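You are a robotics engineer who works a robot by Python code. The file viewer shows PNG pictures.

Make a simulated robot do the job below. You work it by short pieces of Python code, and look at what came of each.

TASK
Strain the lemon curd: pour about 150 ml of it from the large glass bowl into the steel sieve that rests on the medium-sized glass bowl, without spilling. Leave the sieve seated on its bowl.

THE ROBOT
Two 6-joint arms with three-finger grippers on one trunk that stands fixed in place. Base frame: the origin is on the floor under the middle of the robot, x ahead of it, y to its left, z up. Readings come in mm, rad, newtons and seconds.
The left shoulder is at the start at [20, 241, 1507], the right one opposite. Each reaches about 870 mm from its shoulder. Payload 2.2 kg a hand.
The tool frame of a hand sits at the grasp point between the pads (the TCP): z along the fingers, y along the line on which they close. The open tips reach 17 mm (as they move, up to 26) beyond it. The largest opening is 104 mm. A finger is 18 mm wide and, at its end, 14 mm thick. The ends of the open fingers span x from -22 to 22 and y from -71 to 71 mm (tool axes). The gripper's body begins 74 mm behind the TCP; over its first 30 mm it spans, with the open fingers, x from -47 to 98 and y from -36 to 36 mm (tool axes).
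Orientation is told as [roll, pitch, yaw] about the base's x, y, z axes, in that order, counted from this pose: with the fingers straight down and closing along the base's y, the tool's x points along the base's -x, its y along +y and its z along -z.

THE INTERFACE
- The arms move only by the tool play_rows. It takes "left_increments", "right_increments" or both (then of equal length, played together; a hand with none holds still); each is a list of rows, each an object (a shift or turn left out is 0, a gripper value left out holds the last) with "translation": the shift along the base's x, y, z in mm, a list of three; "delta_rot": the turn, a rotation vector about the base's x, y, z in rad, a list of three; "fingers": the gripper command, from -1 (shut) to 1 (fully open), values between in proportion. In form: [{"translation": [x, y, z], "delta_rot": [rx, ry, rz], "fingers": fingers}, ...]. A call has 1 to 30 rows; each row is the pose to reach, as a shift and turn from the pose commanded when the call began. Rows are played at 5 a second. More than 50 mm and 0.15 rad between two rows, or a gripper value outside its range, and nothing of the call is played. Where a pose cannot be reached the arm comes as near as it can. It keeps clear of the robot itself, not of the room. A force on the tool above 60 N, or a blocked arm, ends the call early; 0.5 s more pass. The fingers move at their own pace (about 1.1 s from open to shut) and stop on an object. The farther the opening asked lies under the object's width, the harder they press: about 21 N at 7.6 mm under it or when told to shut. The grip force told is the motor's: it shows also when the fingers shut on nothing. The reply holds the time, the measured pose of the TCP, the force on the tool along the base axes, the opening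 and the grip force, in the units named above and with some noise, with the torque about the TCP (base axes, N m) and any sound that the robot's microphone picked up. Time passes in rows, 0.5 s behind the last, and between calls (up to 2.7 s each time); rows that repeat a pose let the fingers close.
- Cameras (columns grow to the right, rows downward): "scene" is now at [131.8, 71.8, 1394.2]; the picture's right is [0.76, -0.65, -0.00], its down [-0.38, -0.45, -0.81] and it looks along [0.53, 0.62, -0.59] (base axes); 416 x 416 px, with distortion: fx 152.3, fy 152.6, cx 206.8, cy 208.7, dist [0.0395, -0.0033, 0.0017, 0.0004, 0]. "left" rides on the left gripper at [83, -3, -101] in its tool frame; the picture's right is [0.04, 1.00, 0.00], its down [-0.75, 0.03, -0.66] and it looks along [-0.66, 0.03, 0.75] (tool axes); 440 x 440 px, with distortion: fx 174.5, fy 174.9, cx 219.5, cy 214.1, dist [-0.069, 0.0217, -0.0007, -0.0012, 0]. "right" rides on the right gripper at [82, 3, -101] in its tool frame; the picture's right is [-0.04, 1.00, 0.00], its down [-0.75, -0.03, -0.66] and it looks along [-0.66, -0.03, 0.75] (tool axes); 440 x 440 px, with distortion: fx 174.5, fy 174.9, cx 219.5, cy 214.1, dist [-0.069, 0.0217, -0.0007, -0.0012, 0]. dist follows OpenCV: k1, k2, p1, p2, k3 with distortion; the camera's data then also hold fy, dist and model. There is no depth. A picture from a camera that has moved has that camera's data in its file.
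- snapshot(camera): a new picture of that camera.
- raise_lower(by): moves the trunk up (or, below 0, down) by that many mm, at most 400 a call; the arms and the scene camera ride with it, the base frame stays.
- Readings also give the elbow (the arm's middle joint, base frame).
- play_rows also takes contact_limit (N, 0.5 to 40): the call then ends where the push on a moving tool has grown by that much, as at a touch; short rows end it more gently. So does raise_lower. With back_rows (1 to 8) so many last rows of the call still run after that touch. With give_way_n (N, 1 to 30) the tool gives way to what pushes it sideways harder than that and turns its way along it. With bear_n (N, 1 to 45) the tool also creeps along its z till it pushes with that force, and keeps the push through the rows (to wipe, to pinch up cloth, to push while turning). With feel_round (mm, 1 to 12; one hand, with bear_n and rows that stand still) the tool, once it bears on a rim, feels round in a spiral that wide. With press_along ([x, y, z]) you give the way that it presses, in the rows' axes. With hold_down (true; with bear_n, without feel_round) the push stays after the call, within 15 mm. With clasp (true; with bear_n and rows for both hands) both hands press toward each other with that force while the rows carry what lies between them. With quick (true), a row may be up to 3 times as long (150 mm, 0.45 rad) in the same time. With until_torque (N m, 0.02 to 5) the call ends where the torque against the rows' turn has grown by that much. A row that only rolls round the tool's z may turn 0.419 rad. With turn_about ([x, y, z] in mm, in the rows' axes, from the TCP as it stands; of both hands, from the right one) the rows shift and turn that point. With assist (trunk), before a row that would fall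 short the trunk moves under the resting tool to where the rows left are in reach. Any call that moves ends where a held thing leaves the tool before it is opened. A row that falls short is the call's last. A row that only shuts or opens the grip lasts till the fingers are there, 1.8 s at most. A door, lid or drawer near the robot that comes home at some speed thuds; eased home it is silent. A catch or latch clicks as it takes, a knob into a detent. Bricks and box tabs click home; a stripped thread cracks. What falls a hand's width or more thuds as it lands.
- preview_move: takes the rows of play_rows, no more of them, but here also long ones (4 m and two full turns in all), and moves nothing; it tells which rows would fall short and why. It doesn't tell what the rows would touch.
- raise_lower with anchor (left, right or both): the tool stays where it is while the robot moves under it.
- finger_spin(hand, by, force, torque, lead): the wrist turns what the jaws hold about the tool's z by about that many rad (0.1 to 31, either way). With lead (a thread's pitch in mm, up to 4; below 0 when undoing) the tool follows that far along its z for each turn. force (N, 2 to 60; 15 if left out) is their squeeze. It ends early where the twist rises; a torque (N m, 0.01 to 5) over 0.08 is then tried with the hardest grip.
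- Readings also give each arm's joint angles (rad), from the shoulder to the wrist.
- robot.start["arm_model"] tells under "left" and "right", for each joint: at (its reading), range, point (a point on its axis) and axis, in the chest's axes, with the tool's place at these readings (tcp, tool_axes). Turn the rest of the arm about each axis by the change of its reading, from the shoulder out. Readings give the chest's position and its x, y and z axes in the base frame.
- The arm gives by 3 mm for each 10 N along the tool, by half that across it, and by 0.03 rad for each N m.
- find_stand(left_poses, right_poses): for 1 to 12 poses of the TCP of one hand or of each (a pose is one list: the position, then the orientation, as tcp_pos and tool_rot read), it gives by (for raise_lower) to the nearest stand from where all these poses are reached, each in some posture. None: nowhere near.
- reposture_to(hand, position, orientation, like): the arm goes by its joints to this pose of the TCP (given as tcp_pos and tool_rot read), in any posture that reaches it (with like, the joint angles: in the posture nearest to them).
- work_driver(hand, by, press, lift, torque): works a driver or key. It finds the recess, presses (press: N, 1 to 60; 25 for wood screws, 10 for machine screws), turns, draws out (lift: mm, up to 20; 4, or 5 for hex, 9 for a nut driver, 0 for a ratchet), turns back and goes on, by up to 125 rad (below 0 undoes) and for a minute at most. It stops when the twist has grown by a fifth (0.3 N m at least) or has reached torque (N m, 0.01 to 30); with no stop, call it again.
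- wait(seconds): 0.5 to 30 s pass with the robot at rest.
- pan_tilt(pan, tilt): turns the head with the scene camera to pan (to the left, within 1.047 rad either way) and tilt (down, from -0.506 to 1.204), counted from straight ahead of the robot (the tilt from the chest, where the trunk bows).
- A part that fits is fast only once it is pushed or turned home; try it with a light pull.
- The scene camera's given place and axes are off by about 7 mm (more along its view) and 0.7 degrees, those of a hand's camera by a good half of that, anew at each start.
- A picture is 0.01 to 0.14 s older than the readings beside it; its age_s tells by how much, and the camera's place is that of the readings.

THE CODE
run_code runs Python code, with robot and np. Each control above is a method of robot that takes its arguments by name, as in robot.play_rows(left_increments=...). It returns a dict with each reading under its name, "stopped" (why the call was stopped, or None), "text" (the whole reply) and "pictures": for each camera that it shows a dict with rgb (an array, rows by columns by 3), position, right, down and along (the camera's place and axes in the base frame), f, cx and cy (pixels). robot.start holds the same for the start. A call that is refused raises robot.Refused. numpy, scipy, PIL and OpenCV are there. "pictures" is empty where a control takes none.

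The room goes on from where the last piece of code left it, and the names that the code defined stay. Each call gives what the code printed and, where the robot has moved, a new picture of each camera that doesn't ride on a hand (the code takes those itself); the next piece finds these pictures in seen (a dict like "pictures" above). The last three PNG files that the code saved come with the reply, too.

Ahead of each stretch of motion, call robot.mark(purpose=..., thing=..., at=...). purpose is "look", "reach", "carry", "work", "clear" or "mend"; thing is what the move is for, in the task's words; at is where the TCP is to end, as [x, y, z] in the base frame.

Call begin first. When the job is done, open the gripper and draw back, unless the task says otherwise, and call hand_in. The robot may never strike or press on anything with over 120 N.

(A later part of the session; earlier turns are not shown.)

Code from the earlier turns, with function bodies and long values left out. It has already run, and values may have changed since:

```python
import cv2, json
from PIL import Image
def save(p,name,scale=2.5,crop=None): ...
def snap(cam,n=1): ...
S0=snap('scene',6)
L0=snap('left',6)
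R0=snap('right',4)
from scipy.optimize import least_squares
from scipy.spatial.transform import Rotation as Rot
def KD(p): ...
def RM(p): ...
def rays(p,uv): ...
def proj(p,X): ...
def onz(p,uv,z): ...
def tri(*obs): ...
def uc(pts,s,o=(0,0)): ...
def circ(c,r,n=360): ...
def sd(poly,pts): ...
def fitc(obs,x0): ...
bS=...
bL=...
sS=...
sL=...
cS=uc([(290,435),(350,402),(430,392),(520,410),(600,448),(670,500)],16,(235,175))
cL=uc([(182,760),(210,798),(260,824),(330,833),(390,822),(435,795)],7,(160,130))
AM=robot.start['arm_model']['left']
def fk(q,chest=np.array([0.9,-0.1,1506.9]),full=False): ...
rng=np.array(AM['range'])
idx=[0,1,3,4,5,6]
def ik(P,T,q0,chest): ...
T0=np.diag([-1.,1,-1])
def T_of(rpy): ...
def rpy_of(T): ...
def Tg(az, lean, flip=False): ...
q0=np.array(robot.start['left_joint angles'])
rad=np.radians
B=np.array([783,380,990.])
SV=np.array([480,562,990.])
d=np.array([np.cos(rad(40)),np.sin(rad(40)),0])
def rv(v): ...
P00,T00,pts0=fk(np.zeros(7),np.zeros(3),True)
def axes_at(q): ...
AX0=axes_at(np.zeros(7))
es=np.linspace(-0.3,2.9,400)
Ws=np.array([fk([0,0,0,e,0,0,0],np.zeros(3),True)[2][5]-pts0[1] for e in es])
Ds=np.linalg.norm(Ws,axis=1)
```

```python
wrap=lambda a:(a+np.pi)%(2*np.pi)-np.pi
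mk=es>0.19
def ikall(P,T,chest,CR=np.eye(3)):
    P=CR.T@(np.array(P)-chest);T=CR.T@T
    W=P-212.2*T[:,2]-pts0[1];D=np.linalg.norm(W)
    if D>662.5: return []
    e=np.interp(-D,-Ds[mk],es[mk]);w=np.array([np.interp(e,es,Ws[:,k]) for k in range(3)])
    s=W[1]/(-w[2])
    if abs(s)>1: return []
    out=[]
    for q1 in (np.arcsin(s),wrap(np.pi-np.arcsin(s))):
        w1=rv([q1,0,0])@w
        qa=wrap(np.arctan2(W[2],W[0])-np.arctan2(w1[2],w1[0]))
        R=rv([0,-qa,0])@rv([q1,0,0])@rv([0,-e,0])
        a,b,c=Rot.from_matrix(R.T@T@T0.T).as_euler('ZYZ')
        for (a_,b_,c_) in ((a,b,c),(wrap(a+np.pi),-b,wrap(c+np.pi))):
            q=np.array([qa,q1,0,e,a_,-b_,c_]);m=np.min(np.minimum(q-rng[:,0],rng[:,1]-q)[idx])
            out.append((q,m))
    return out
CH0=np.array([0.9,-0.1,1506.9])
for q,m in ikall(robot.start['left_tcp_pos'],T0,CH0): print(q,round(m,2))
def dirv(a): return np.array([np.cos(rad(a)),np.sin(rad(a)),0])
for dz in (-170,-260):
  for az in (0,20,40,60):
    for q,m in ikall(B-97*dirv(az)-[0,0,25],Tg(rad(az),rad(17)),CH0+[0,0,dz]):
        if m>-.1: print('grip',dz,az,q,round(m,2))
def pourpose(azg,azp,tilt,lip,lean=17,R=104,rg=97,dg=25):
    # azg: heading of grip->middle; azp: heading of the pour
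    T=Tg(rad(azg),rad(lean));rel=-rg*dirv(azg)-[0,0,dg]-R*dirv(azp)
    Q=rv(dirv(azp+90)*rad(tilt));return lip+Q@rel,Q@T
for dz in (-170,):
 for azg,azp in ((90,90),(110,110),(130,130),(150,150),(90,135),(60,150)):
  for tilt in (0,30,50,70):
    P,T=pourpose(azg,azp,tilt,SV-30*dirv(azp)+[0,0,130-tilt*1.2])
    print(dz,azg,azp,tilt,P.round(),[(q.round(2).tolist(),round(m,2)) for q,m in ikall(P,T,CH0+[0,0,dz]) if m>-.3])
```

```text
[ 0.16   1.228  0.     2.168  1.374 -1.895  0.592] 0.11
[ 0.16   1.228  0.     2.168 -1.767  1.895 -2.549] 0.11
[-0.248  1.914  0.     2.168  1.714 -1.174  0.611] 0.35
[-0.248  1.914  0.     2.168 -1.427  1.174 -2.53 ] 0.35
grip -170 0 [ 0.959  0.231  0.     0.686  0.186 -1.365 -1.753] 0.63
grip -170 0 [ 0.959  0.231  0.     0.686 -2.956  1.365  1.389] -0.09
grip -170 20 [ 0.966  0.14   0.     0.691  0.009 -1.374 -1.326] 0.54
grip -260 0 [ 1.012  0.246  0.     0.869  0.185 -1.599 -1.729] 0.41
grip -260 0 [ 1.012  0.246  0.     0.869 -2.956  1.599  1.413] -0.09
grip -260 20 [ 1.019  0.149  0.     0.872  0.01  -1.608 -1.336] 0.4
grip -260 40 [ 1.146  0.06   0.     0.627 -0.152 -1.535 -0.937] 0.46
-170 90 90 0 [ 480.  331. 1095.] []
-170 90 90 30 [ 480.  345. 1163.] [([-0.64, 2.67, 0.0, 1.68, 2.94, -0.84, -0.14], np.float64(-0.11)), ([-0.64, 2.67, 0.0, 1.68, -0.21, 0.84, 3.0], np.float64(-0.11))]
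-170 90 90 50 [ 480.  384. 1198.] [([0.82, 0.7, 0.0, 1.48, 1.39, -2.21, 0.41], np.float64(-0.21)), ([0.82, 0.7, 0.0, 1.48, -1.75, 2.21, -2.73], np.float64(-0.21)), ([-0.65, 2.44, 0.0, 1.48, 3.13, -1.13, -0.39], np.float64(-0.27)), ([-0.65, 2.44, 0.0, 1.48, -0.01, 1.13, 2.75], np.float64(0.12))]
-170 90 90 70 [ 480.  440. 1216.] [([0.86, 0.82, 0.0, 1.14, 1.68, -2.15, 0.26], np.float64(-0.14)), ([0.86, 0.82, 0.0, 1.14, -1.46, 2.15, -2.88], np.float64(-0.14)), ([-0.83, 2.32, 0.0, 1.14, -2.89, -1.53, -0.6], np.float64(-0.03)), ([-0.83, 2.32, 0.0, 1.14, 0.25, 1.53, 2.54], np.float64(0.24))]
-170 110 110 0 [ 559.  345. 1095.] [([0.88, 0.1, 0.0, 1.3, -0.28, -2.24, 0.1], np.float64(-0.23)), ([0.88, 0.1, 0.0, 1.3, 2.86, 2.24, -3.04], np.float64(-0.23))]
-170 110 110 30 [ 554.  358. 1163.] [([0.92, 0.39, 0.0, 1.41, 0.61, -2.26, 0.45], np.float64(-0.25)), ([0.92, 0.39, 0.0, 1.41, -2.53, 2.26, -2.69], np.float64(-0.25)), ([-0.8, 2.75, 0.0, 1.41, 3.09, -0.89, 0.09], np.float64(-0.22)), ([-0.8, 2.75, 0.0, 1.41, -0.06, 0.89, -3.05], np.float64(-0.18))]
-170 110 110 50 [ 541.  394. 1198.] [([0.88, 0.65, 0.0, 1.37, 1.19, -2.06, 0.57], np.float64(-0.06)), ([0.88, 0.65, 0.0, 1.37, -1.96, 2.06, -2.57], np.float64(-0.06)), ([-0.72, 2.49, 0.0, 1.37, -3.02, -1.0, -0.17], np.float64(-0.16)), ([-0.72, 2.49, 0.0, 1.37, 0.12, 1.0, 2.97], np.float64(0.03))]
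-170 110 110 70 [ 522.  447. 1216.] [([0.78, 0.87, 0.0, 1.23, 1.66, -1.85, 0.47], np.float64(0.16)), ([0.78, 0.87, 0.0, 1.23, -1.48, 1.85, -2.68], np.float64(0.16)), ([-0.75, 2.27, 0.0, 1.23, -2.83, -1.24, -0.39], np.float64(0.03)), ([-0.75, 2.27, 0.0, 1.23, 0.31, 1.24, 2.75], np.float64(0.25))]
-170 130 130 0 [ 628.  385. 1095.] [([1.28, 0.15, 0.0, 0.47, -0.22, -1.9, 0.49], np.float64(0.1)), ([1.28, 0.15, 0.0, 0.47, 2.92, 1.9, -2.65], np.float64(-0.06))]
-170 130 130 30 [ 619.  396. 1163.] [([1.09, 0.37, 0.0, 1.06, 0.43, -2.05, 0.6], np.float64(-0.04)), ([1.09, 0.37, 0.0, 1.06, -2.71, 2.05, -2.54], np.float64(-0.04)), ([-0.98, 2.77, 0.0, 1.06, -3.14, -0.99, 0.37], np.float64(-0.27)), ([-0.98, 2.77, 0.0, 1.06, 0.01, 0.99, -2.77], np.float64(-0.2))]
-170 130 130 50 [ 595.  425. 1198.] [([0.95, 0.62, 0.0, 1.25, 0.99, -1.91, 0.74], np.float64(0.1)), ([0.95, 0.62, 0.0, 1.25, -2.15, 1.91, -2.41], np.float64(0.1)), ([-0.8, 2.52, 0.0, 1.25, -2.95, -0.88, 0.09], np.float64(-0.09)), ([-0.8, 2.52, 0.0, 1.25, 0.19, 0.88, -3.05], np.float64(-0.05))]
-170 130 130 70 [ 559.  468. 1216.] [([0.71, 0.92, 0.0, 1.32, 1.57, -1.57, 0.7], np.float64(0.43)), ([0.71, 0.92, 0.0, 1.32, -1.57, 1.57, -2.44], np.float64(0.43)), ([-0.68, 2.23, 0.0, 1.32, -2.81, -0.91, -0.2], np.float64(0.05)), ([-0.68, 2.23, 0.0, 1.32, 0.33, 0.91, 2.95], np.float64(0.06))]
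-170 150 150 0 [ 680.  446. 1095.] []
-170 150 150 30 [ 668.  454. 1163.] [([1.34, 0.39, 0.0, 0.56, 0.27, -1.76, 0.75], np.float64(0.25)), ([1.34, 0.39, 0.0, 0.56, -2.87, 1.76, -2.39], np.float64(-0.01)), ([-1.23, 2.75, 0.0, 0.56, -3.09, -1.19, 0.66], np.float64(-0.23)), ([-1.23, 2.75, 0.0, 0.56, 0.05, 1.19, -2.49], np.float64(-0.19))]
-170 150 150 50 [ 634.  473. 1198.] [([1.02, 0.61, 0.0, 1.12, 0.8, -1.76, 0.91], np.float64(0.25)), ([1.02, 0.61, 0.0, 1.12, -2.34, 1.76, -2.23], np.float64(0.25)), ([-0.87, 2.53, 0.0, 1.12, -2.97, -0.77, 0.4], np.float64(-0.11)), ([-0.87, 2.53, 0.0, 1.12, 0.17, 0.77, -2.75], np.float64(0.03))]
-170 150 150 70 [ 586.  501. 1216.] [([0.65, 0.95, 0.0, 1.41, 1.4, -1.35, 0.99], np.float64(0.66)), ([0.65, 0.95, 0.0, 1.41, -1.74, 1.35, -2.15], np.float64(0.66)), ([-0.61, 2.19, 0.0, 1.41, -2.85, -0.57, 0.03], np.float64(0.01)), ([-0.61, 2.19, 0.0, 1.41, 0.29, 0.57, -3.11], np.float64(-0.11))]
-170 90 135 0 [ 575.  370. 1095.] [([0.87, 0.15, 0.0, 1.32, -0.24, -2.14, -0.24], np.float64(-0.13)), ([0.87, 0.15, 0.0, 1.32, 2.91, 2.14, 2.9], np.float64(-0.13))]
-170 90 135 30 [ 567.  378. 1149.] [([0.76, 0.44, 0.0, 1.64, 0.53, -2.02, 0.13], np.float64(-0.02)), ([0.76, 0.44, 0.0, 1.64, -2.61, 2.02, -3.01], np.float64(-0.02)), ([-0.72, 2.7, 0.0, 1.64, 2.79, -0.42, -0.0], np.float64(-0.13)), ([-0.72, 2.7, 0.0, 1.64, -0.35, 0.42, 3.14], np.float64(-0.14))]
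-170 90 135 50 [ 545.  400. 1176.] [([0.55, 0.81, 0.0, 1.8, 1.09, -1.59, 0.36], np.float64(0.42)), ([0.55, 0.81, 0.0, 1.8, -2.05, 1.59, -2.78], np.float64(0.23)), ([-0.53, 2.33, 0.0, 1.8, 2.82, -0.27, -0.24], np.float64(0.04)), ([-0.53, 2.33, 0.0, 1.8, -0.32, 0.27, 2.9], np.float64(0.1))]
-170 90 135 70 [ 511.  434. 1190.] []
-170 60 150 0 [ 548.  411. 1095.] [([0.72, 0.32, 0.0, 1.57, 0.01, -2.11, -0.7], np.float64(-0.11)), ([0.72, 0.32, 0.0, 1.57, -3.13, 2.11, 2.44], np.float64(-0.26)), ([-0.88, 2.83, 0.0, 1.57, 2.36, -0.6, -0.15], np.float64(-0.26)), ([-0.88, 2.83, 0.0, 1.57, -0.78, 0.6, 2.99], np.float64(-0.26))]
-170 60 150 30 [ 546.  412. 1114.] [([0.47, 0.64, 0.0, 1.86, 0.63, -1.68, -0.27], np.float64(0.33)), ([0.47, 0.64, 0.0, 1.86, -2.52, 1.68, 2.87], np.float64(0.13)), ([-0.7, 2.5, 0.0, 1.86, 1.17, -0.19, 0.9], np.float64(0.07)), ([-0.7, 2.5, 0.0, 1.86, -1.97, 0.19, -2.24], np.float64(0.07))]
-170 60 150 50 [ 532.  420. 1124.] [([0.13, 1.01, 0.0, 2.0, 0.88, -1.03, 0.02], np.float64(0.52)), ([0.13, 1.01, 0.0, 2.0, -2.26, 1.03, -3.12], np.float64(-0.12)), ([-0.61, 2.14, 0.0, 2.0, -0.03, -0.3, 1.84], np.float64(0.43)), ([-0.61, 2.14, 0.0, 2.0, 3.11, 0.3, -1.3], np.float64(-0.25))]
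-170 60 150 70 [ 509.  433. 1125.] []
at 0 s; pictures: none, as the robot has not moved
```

```python
def ik1(P,T,ch,CR=np.eye(3)):
    s=[(q,m) for q,m in ikall(P,T,ch,CR) if q[1]<np.pi/2 and q[1]>-1 and q[5]<0]
    return s[0] if s else (np.zeros(7),-9)
for dz in (-110,-130,-150,-170):
    print('dz',dz,'grip',[(az,ln,round(float(ik1(B-97*dirv(az)-[0,0,25],Tg(rad(az),rad(ln)),CH0+[0,0,dz])[0][3]),2)) for az in (10,20,30) for ln in (10,20)])
    for azg,azp in ((70,70),(70,100),(80,110),(90,90),(90,120),(100,100),(100,120),(110,110),(110,130),(120,120),(130,130)):
        ms=[]
        for tilt,h in ((0,50),(15,55),(30,55),(45,50),(60,45),(70,45)):
            P,T=pourpose(azg,azp,tilt,SV-np.interp(tilt,[0,45],[110,35])*dirv(azp)+[0,0,h])
            q,m=ik1(P,T,CH0+[0,0,dz]);ms.append(m)
        print('  ',azg,azp,np.round(ms,2),q)
for az in (10,20,30):
    print(az,robot.find_stand(left_poses=[list(B-97*dirv(az)-[0,0,25])+list(rpy_of(Tg(rad(az),rad(17))))])['text'])
```

```text
dz -110 grip [(10, 10, 0.0), (10, 20, 0.6), (20, 10, 0.0), (20, 20, 0.55), (30, 10, 0.0), (30, 20, 0.35)]
   70 70 [-0.03 -0.34 -0.27 -0.2  -0.27 -0.36] [ 0.791  0.766  0.     1.075  1.596 -2.366 -0.081]
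   70 100 [ 0.05 -0.12 -0.02  0.29  0.52  0.56] [ 0.234  1.152  0.     1.519  2.057 -1.448 -0.256]
   80 110 [ 0.09 -0.04  0.    0.29  0.6   0.75] [ 0.187  1.178  0.     1.586  2.018 -1.256 -0.12 ]
   90 90 [-0.02 -0.23 -0.23 -0.1  -0.04 -0.06] [ 0.731  0.808  0.     1.142  1.658 -2.068  0.152]
   90 120 [0.18 0.05 0.06 0.3  0.66 0.87] [ 0.166  1.18   0.     1.643  1.92  -1.099  0.051]
   100 100 [ 0.03 -0.14 -0.16 -0.03  0.07  0.09] [ 0.697  0.83   0.     1.181  1.663 -1.916  0.26 ]
   100 120 [0.21 0.06 0.04 0.21 0.5  0.7 ] [ 0.341  1.053  0.     1.539  1.797 -1.31   0.237]
   110 110 [ 0.14 -0.02 -0.06  0.04  0.18  0.24] [ 0.661  0.851  0.     1.223  1.652 -1.765  0.371]
   110 130 [-9.    0.2   0.13  0.26  0.56  0.82] [ 0.328  1.048  0.     1.58   1.682 -1.187  0.405]
   120 120 [-9.    0.13  0.05  0.11  0.28  0.39] [ 0.626  0.872  0.     1.265  1.624 -1.618  0.487]
   130 130 [-9.   -9.    0.17  0.2   0.37  0.53] [ 0.592  0.89   0.     1.307  1.576 -1.479  0.614]
dz -130 grip [(10, 10, 0.0), (10, 20, 0.69), (20, 10, 0.0), (20, 20, 0.65), (30, 10, 0.0), (30, 20, 0.52)]
   70 70 [-0.08 -0.4  -0.31 -0.23 -0.29 -0.38] [ 0.825  0.771  0.     1.086  1.627 -2.388 -0.03 ]
   70 100 [ 0.   -0.17 -0.06  0.26  0.49  0.55] [ 0.262  1.175  0.     1.531  2.075 -1.461 -0.223]
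   80 110 [ 0.04 -0.09 -0.04  0.25  0.57  0.74] [ 0.214  1.203  0.     1.598  2.035 -1.269 -0.088]
   90 90 [-0.07 -0.28 -0.27 -0.13 -0.07 -0.08] [ 0.766  0.814  0.     1.152  1.673 -2.09   0.193]
   90 120 [0.13 0.   0.01 0.26 0.63 0.86] [ 0.193  1.207  0.     1.654  1.935 -1.113  0.083]
   100 100 [-0.02 -0.19 -0.2  -0.07  0.04  0.07] [ 0.732  0.836  0.     1.191  1.672 -1.939  0.299]
   100 120 [ 0.16  0.02 -0.01  0.17  0.47  0.67] [ 0.376  1.068  0.     1.549  1.802 -1.334  0.271]
   110 110 [ 0.08 -0.07 -0.11  0.    0.15  0.22] [ 0.697  0.858  0.     1.232  1.657 -1.79   0.407]
   110 130 [-9.    0.16  0.09  0.21  0.52  0.79] [ 0.364  1.063  0.     1.59   1.685 -1.215  0.438]
   120 120 [-9.    0.09  0.01  0.08  0.25  0.36] [ 0.663  0.878  0.     1.274  1.624 -1.645  0.521]
   130 130 [-9.    0.27  0.13  0.16  0.34  0.5 ] [ 0.629  0.897  0.     1.316  1.573 -1.508  0.647]
dz -150 grip [(10, 10, 0.0), (10, 20, 0.76), (20, 10, 0.0), (20, 20, 0.73), (30, 10, 0.0), (30, 20, 0.62)]
   70 70 [-0.14 -0.46 -0.35 -0.27 -0.32 -0.4 ] [ 0.863  0.774  0.     1.091  1.654 -2.411  0.021]
   70 100 [-0.05 -0.22 -0.11  0.22  0.46  0.53] [ 0.298  1.191  0.     1.539  2.086 -1.48  -0.187]
   80 110 [-0.   -0.14 -0.09  0.21  0.54  0.72] [ 0.249  1.222  0.     1.606  2.045 -1.288 -0.054]
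   90 90 [-0.11 -0.33 -0.32 -0.17 -0.09 -0.11] [ 0.805  0.817  0.     1.157  1.685 -2.114  0.234]
   90 120 [ 0.08 -0.04 -0.03  0.21  0.59  0.85] [ 0.228  1.227  0.     1.662  1.944 -1.134  0.116]
   100 100 [-0.07 -0.23 -0.24 -0.11  0.01  0.04] [ 0.772  0.839  0.     1.196  1.678 -1.964  0.336]
   100 120 [ 0.11 -0.03 -0.05  0.13  0.43  0.64] [ 0.418  1.077  0.     1.555  1.803 -1.364  0.306]
   110 110 [ 0.04 -0.11 -0.14 -0.04  0.12  0.19] [ 0.738  0.861  0.     1.237  1.658 -1.817  0.441]
   110 130 [-9.    0.11  0.05  0.17  0.48  0.76] [ 0.406  1.073  0.     1.596  1.685 -1.248  0.47 ]
   120 120 [ 0.3   0.04 -0.03  0.04  0.21  0.33] [ 0.703  0.882  0.     1.279  1.622 -1.675  0.554]
   130 130 [-9.    0.32  0.1   0.12  0.3   0.47] [ 0.671  0.901  0.     1.321  1.567 -1.541  0.677]
dz -170 grip [(10, 10, 0.3), (10, 20, 0.82), (20, 10, 0.0), (20, 20, 0.79), (30, 10, 0.0), (30, 20, 0.69)]
   70 70 [-0.2  -0.52 -0.39 -0.3  -0.35 -0.43] [ 0.904  0.774  0.     1.092  1.679 -2.433  0.071]
   70 100 [-0.1  -0.28 -0.15  0.18  0.43  0.5 ] [ 0.342  1.201  0.     1.544  2.092 -1.505 -0.149]
   80 110 [-0.05 -0.19 -0.13  0.17  0.5   0.69] [ 0.292  1.233  0.     1.611  2.048 -1.315 -0.017]
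   90 90 [-0.16 -0.38 -0.36 -0.2  -0.12 -0.13] [ 0.848  0.818  0.     1.158  1.693 -2.139  0.273]
   90 120 [ 0.03 -0.09 -0.07  0.17  0.55  0.84] [ 0.272  1.239  0.     1.667  1.945 -1.164  0.151]
   100 100 [-0.11 -0.28 -0.28 -0.14 -0.02  0.02] [ 0.815  0.84   0.     1.197  1.681 -1.991  0.372]
   100 120 [ 0.06 -0.07 -0.09  0.09  0.39  0.61] [ 0.465  1.081  0.     1.557  1.8   -1.399  0.34 ]
   110 110 [-0.01 -0.15 -0.18 -0.07  0.08  0.16] [ 0.782  0.862  0.     1.238  1.656 -1.846  0.475]
   110 130 [0.22 0.07 0.01 0.13 0.44 0.72] [ 0.453  1.076  0.     1.599  1.681 -1.286  0.501]
   120 120 [ 0.24  0.   -0.07  0.01  0.18  0.3 ] [ 0.748  0.883  0.     1.28   1.616 -1.707  0.585]
   130 130 [-9.    0.27  0.06  0.09  0.27  0.43] [ 0.716  0.902  0.     1.322  1.559 -1.576  0.706]
10 by: -400.0
20 by: -400.0
30 by: -400.0
at 0 s; pictures: scene
```

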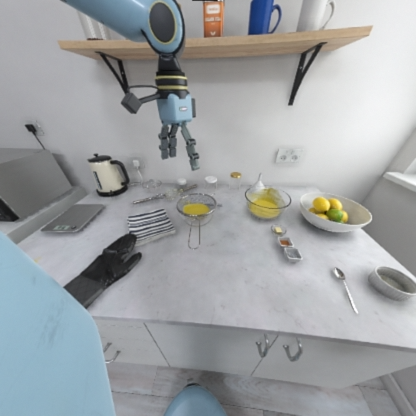

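```python
T=Tg(rad(20),rad(17))
for back,up in ((0,0),(0,100),(0,150),(0,200),(0,300),(30,0),(60,0),(100,0),(60,150)):
    P=B-(97+back)*dirv(20)+[0,0,up-25]
    print(back,up,robot.find_stand(left_poses=[list(P)+list(rpy_of(T))])['text'],ik1(P,T,CH0))
Pc=np.array(robot.start['left_tcp_pos'])
for up in (0,140,250):
    P=B-97*dirv(20)+[0,0,up-25]
    print(up,robot.preview_move(left_increments=[dict(translation=list(P-Pc),delta_rot=list(Rot.from_matrix(T@T0.T).as_rotvec()))])['text'])
save(L0,'a.png',15,(170,212,240,275))
save(R0,'b.png',10,(380,155,440,295))
```

```text
0 0 by: -400.0 (array([0., 0., 0., 0., 0., 0., 0.]), -9)
0 100 by: -300.0 (array([0., 0., 0., 0., 0., 0., 0.]), -9)
0 150 by: -200.0 (array([ 0.971,  0.137,  0.   ,  0.619,  0.006, -1.306, -1.325]), np.float64(0.5388955905117014))
0 200 by: -100.0 (array([ 0.973,  0.144,  0.   ,  0.772,  0.011, -1.461, -1.329]), np.float64(0.5453320601947569))
0 300 by: 0.0 (array([ 1.068,  0.151,  0.   ,  0.906,  0.007, -1.689, -1.342]), np.float64(0.3182295256049672))
30 0 by: -300.0 (array([0., 0., 0., 0., 0., 0., 0.]), -9)
60 0 by: -300.0 (array([ 0.787,  0.101,  0.   ,  0.49 , -0.014, -0.994, -1.277]), np.float64(0.4546135822155907))
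100 0 by: -200.0 (array([ 0.564,  0.089,  0.   ,  0.888, -0.016, -1.171, -1.255]), np.float64(0.4908583656915678))
60 150 by: -200.0 (array([ 0.703,  0.127,  0.   ,  1.121,  0.016, -1.542, -1.288]), np.float64(0.46558266939665516))
0 left hand would fall short: row 1 (row 1: joint 2 at its end (1 is at the shoulder); short by 356.0 mm and 0.925 rad; the last pose is in reach with the trunk moved by -100.0 mm; with assist the robot looks for a place from which the rows are in reach)
140 left hand would fall short: row 1 (row 1: joint 2 at its end (1 is at the shoulder); short by 292.0 mm and 0.908 rad; another posture of the arm reaches the last pose; with assist the robot looks for a place from which the rows are in reach)
250 left hand would fall short: row 1 (row 1: joint 2 at its end (1 is at the shoulder); short by 264.0 mm and 0.89 rad; another posture of the arm reaches the last pose; with assist the robot looks for a place from which the rows are in reach)
at 0 s; pictures: scene, a.png, b.png
```

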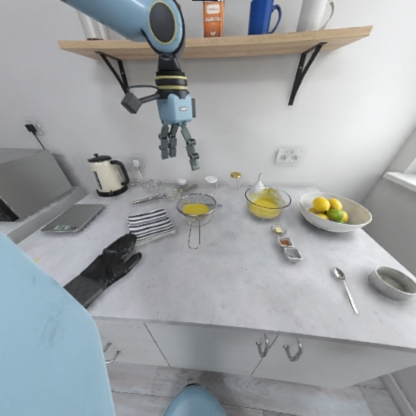

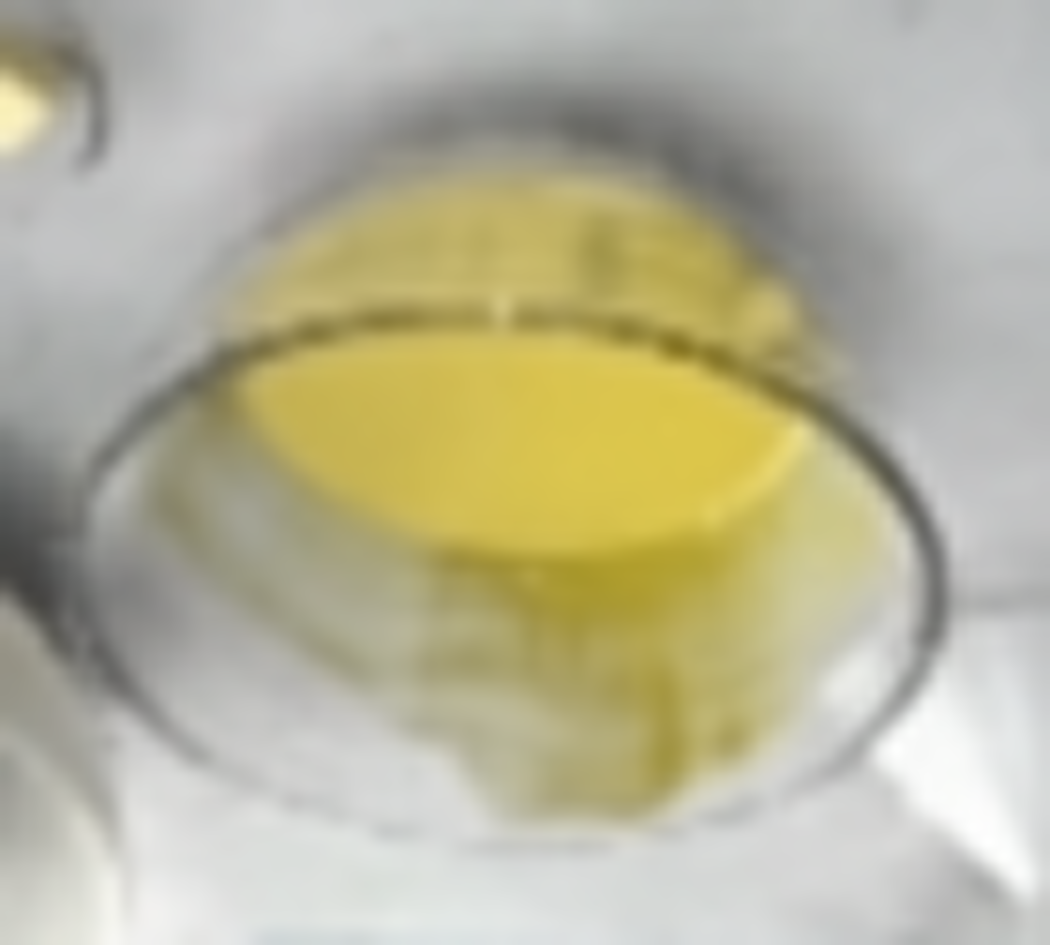

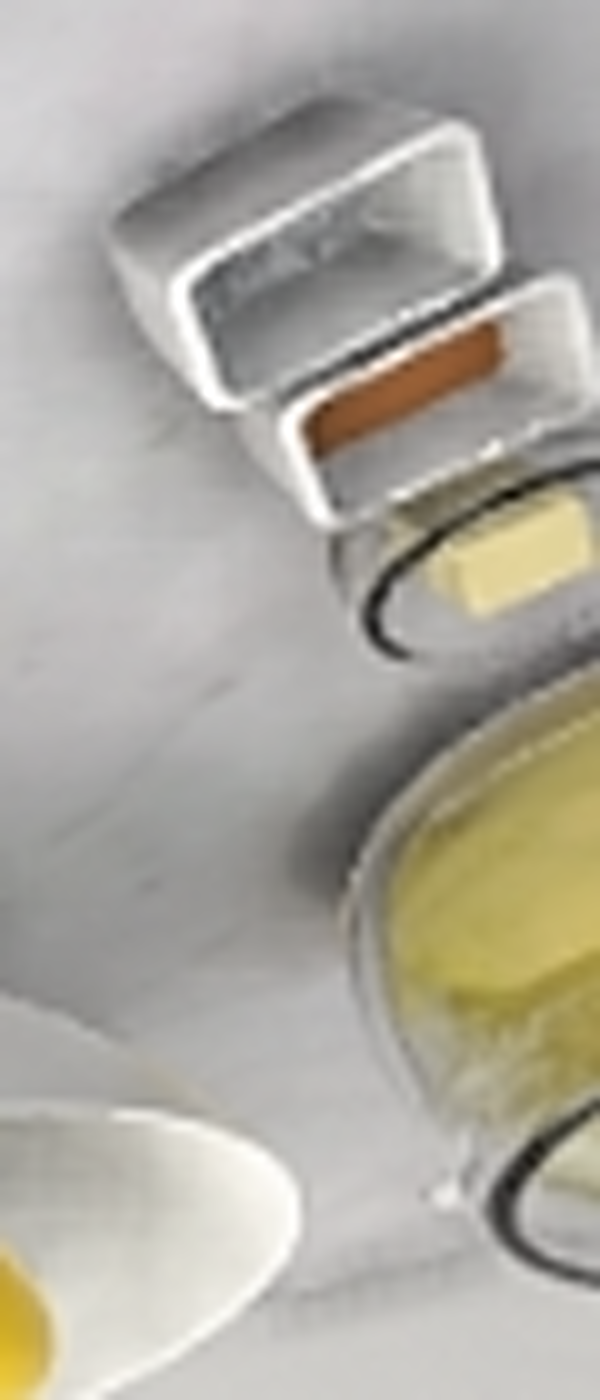

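```python
def adj(p,e):
    q=dict(p);R=RM(p);q['position']=p['position']+R.T@e[:3];R2=rv(e[3:6]/1000).T@R
    q['right'],q['down'],q['along']=R2;return q
def cres(p,uv,c,r):
    # signed pixel distance to a level circle
    C=proj(p,circ(c,r,240));uv=np.array(uv)
    i=np.argmin(((uv[:,None]-C[None])**2).sum(2),1);t=C[(i+1)%240]-C[i-1];t/=np.linalg.norm(t,axis=1)[:,None]
    d=uv-C[i];return d[:,0]*t[:,1]-d[:,1]*t[:,0]
bL=uc([(82,560),(95,480),(160,405),(240,355),(340,328),(440,316),(560,320),(680,345),(780,390),(870,460),(925,540),(935,620),(880,735),(700,825),(550,850),(300,805),(190,760),(115,680)],15,(170,212))
cL=uc([(245,400),(280,455),(350,512),(440,545),(540,555),(640,545),(720,520),(790,460)],15,(170,212))
bR=uc([(595,1108),(545,1140),(510,1180),(498,1215),(520,1255),(560,1275),(595,1282)],10,(380,155))
PT=[[('S',S0,uc([(455,1058)],16,(165,183))),('L',L0,uc([(462,251)],2.5))],
 [('S',S0,uc([(768,478)],6,(150,150))),('L',L0,uc([(60,620)],7,(160,130))),('R',R0,uc([(520,555)],10,(380,155)))],
 [('S',S0,uc([(928,814)],2.6)),('L',L0,uc([(192,462)],2.5)),('R',R0,uc([(798,392)],2.5))],
 [('L',L0,uc([(98,530)],2.5)),('R',R0,uc([(516,537)],2.5))],
 [('S',S0,uc([(191,186)],6,(150,150))),('L',L0,uc([(895,532)],2.5))],
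 [('S',S0,uc([(152,490)],6,(150,150))),('L',L0,uc([(685,294)],2.5))],
 [('S',S0,uc([(84,350)],6,(150,150))),('L',L0,uc([(850,353)],2.5))]]
CI={'big':[('S',S0,bS),('L',L0,bL),('R',R0,bR)],'sv':[('S',S0,sS),('L',L0,sL)],'curd':[('S',S0,cS),('L',L0,cL)]}
def BA():
    X0=[tri(*[(p,uv) for _,p,uv in o])[0] for o in PT]
    x0=np.r_[np.zeros(18),783,380,990,104,480,562,990,93,930,73,np.ravel(X0)]
    sg=np.r_[[4,4,7,8,8,8],[3,3,4,5,5,5],[3,3,4,5,5,5]]
    def f(x):
        E={'S':x[:6],'L':x[6:12],'R':x[12:18]};r=[x[:18]/sg]
        for k,c,rr in (('big',x[18:21],x[21]),('sv',x[22:25],x[25]),('curd',np.r_[x[18:20],x[26]],x[27])):
            for n,p,uv in CI[k]: r.append(cres(adj(p,E[n]),uv,c,rr)/0.4)
        for j,o in enumerate(PT):
            for n,p,uv in o: r.append((proj(adj(p,E[n]),x[28+3*j:31+3*j])-uv).ravel()/0.7)
        return np.concatenate(r)
    def J(x):
        f0=f(x);return np.array([(f(x+np.eye(len(x))[i]*.05)-f0)/.05 for i in range(len(x))]).T
    r=least_squares(f,x0,jac=J,max_nfev=25);s=np.sqrt(np.diag(np.linalg.inv(r.jac.T@r.jac)))
    x=r.x;print('rms',np.sqrt(np.mean(r.fun**2)));print(x[:18].reshape(3,6));print('big',x[18:22],s[18:22]);print('sv',x[22:26],s[22:26]);print('curd',x[26:28],s[26:28]);print(x[28:].reshape(-1,3));return x
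xb=BA()
def over(p,name,scale,crop,curves):
    im=cv2.resize(p['rgb'][crop[1]:crop[3],crop[0]:crop[2]],None,fx=scale,fy=scale,interpolation=cv2.INTER_CUBIC).copy()
    cols=[(255,0,0),(0,160,0),(0,0,255),(255,0,255),(0,200,200)]
    for i,c in enumerate(curves):
        uv=(proj(p,c)-np.array(crop[:2])+.5)*scale-.5
        cv2.polylines(im,[np.round(np.clip(uv,-1e4,1e4)).astype(np.int32)],False,cols[i%5],1,cv2.LINE_AA)
    Image.fromarray(im).save(name)
c=xb[18:21]
prof=[(0,xb[21]),(25,xb[21]-7),(50,xb[21]-16),(75,xb[21]-30),(95,xb[21]-52)]
cv=[circ(c-[0,0,h],r) for h,r in prof]
over(adj(S0,xb[:6]),'a.png',16,(235,175,300,230),cv);over(adj(L0,xb[6:12]),'b.png',15,(170,212,240,275),cv);over(adj(R0,xb[12:18]),'c.png',10,(380,205,440,295),cv)
```

```text
rms 0.7548554396800442
[[ 0.939 -1.843 -3.27  -3.026 -5.86  14.091]
 [-0.373  2.449 -1.315  0.701 -5.121 -2.402]
 [ 0.381 -3.56   2.417  2.157  2.007 -5.266]]
big [784.315 376.846 994.595 106.092] [4.908 3.584 4.022 0.965]
sv [478.765 558.725 994.562  92.988] [3.397 4.24  4.39  1.04 ]
curd [921.171  75.576] [5.029 1.929]
[[ 306.856  352.009  997.889]
 [ 689.591  245.632  917.517]
 [ 566.14   -53.055  896.36 ]
 [ 707.739 -280.38   890.139]
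 [ 613.651  907.201  943.509]
 [ 348.2    557.276  899.747]
 [ 393.287  750.354  907.323]]
at 0 s; pictures: a.png, b.png, c.png
```

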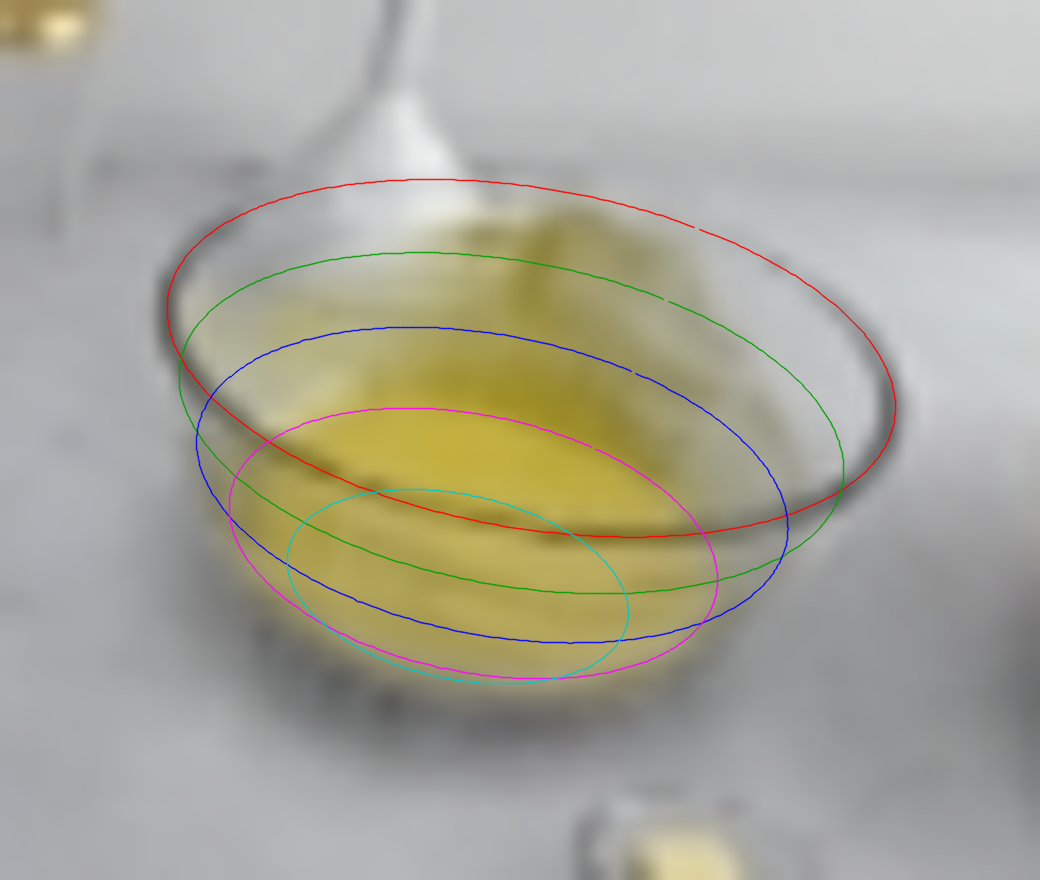

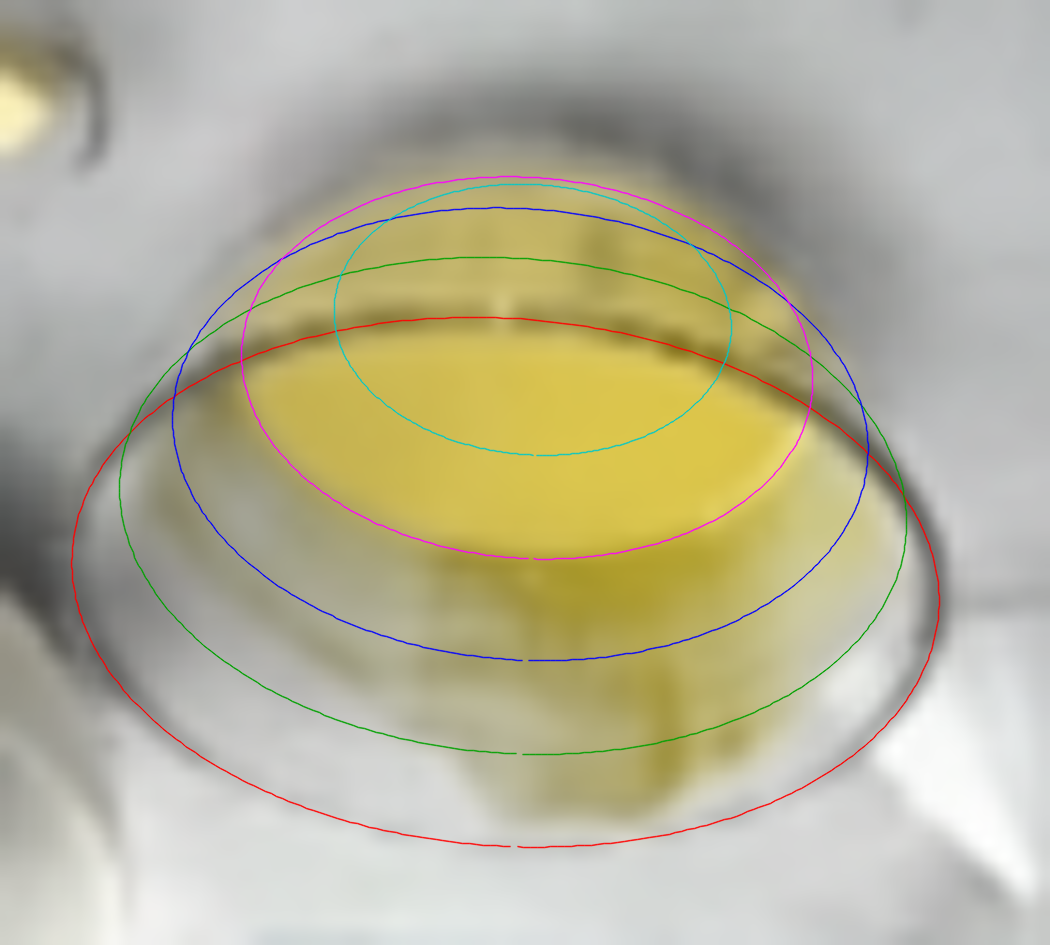

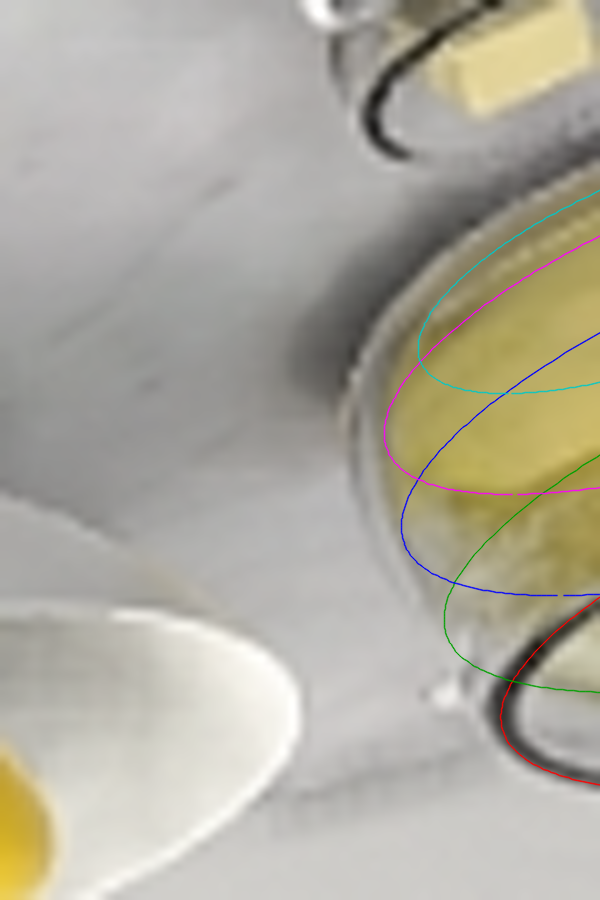

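```python
B=xb[18:21].copy();RB=xb[21];SV=xb[22:25].copy()
AZ=25;LEAN=18
TG=Tg(rad(AZ),rad(LEAN));PG=B-RB*dirv(AZ)+25*TG[:,2]
Ppre=PG-85*TG[:,2]
P1=Ppre+[0,0,130];q,m=ik1(P1,TG,CH0);print(PG,P1,q,m,ik1(PG,TG,CH0-[0,0,130]))
def show(r):
    print({k:r[k] for k in r if k.startswith('left') or k in('stopped','time_s','chest position') or 'sound' in k})
robot.mark(purpose='reach',thing='large glass bowl',at=[float(v) for v in PG])
r=robot.reposture_to(hand='left',position=P1.tolist(),orientation=rpy_of(TG).tolist(),like=q.tolist());print(r['text'])
L1=snap('left',4);save(L1,'a.png',2.5)
```

```text
[695.164 335.274 970.818] [ 671.359  324.173 1181.658] [ 0.877  0.104  0.     1.013 -0.045 -1.598 -1.212] 0.4091643691708977 (array([ 0.985,  0.106,  0.   ,  0.549, -0.052, -1.241, -1.205]), np.float64(0.5077168215200061))
time_s: 3.7
left_tcp_pos: [671.4, 321.8, 1182.6]
left_tool_rot: [0.315, 0.002, -1.132]
left_force: [-0.4, -0.3, -0.2]
left_ft_torque: [-0.01, 0.02, 0.0]
left_gripper_width: 104.1
left_grasp_force: 0.0
left_joint angles: [0.88, 0.101, 0.0, 1.012, -0.052, -1.599, -1.211]
left_elbow: [303.2, 275.8, 1310.4]
right_tcp_pos: [515.4, -241.0, 1117.1]
right_tool_rot: [0.0, 0.001, 0.0]
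right_force: [0.0, -0.7, 0.3]
right_ft_torque: [0.05, 0.0, 0.01]
right_gripper_width: 104.1
right_grasp_force: 0.1
right_joint angles: [0.513, -0.002, 0.0, 1.496, -0.002, -2.009, 0.0]
right_elbow: [213.9, -241.4, 1221.7]
trunk travel left (down, up): [-699.0, 43.0]
chest position: [1.1, -0.5, 1506.8]
chest axes: [[1.0, 0.0, -0.001], [0.0, 1.0, 0.0001], [0.001, -0.0001, 1.0]]
head pan, tilt: [0.862, 0.627]
at 4 s; pictures: scene, a.png
```

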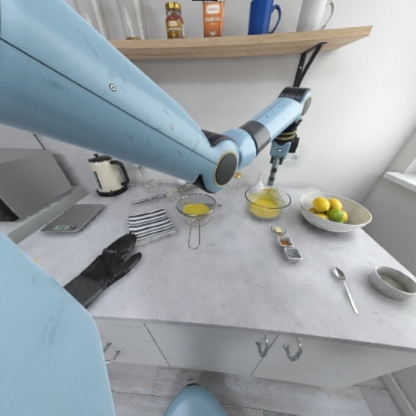

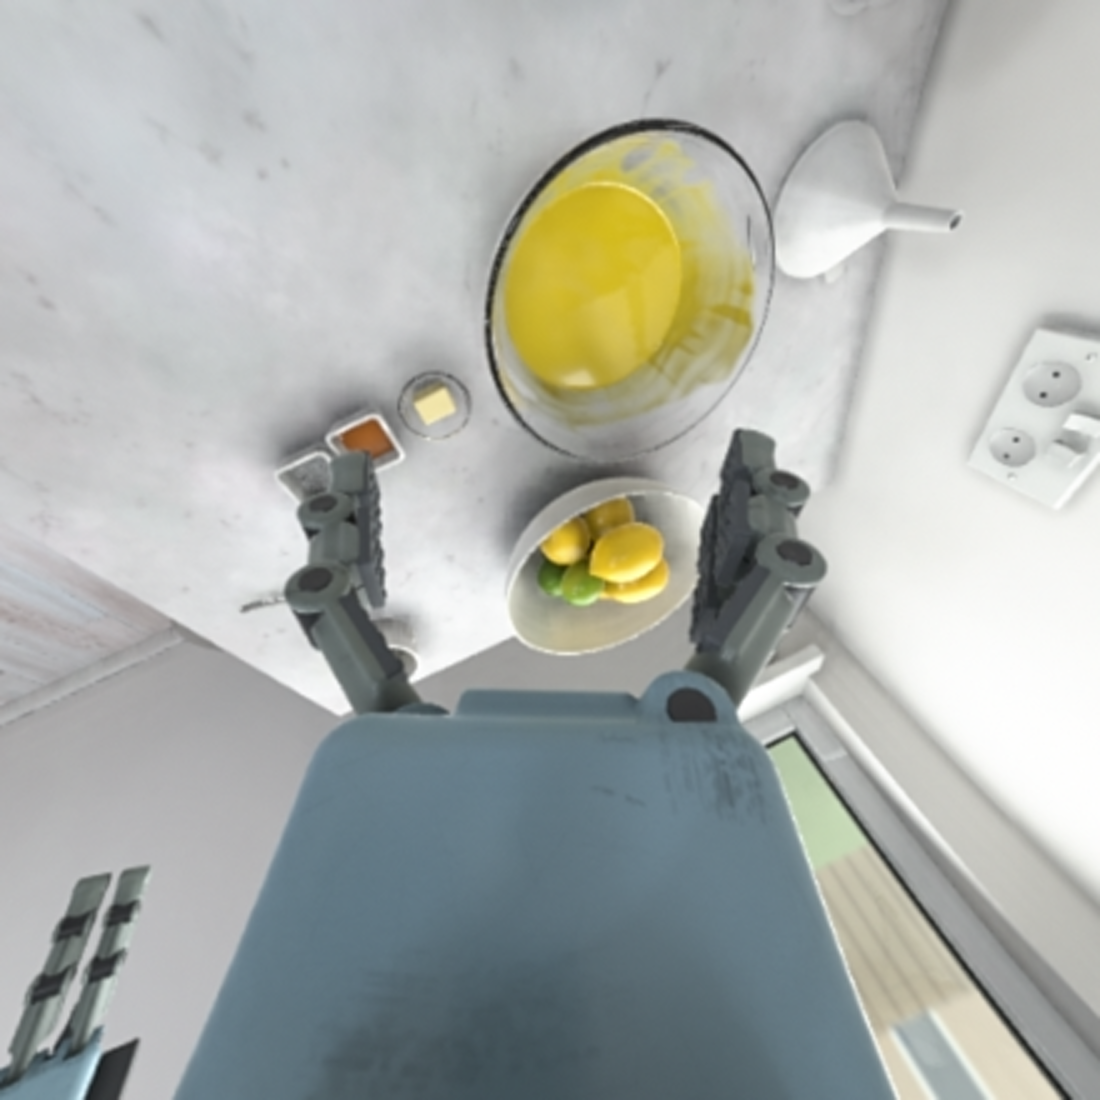

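```python
def ridge(p,c,r,angs,w=4,dark=True):
    g=cv2.GaussianBlur(p['rgb'].astype(np.float32)[:,:,:2].mean(2),(0,0),.6);C=proj(p,circ(c,r,360));out=[]
    from scipy.ndimage import map_coordinates as mc
    for a in angs:
        a=int(a)%360;t=C[(a+1)%360]-C[a-1];n=np.array([t[1],-t[0]])/np.linalg.norm(t);s=np.arange(-w,w+.01,.1)
        P=C[a]+s[:,None]*n;v=mc(g,[P[:,1],P[:,0]],order=3);i=np.argmin(v)
        if 3<i<len(s)-4 and min(v[:i].max(),v[i:].max())-v[i]>10: out.append(P[i])
    return np.array(out)
b1=ridge(adj(L1,xb[6:12]),B,RB,range(0,360,15));print(len(b1),cres(adj(L1,xb[6:12]),b1,B,RB))
CI['big'].append(('L',L1,b1))
CI['curd'].append(('L',L1,uc([(600,183),(640,191),(670,220),(681,270),(675,315),(650,355),(610,383),(570,387),(530,367),(508,325),(507,280),(525,235),(560,198)],2.5)))
PT[1].append(('L',L1,uc([(435,406)],2.5)));PT[2].append(('L',L1,uc([(241,610)],2.5)))
PT.append([('S',S0,uc([(664,141)],6,(150,150))),('L',L1,uc([(956,220)],2.5))])
xb=BA()
r=robot.raise_lower(by=-130);print(r['text'])
L2=snap('left',4);S2=snap('scene',4);save(L2,'a.png',2.5);save(S2,'b.png',6,(150,110,320,250))
```

```text
19 [-0.9 -1.3 -1.5 -1.7 -1.4 -0.6 -0.1 -0.1  0.5  0.8  1.1  1.2  1.4  1.4  1.6  1.4  0.3 -0.  -0.2]
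rms 0.7841687579631949
[[ 0.823 -2.361 -4.154 -3.733 -6.842 12.374]
 [ 2.058  1.648 -1.699 -1.676 -3.993 -5.678]
 [-0.818 -2.231  4.661  0.232  0.654 -6.575]]
big [789.711 380.079 991.753 107.035] [2.371 1.761 3.022 0.789]
sv [479.849 562.254 992.149  93.651] [2.482 2.5   3.812 0.84 ]
curd [915.793  77.792] [3.442 0.617]
[[ 307.356  353.722  995.638]
 [ 694.82   247.5    914.051]
 [ 570.321  -53.87   893.021]
 [ 713.237 -282.618  887.493]
 [ 615.609  914.718  939.519]
 [ 348.495  560.147  896.892]
 [ 393.183  754.324  904.553]
 [ 983.81   549.244 1003.271]]
time_s: 5.9
left_tcp_pos: [671.6, 324.2, 1052.6]
left_tool_rot: [0.317, 0.0, -1.132]
left_force: [-0.2, 0.1, 0.3]
left_ft_torque: [-0.02, 0.0, 0.02]
left_gripper_width: 104.1
left_grasp_force: 0.1
left_joint angles: [0.878, 0.103, 0.0, 1.03, -0.049, -1.606, -1.21]
left_elbow: [300.5, 274.4, 1179.2]
right_tcp_pos: [515.6, -240.8, 987.2]
right_tool_rot: [0.0, 0.001, 0.0]
right_force: [-0.1, -0.7, 0.4]
right_ft_torque: [-0.01, -0.02, 0.01]
right_gripper_width: 104.1
right_grasp_force: 0.1
right_joint angles: [0.517, 0.0, 0.0, 1.501, 0.0, -2.011, 0.0]
right_elbow: [216.0, -240.9, 1090.8]
trunk travel left (down, up): [-569.0, 173.0]
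chest position: [1.3, -0.5, 1376.6]
chest axes: [[1.0, 0.0, -0.0077], [0.0, 1.0, 0.0], [0.0077, 0.0, 1.0]]
head pan, tilt: [0.862, 0.627]
at 6 s; pictures: scene, a.png, b.png
```

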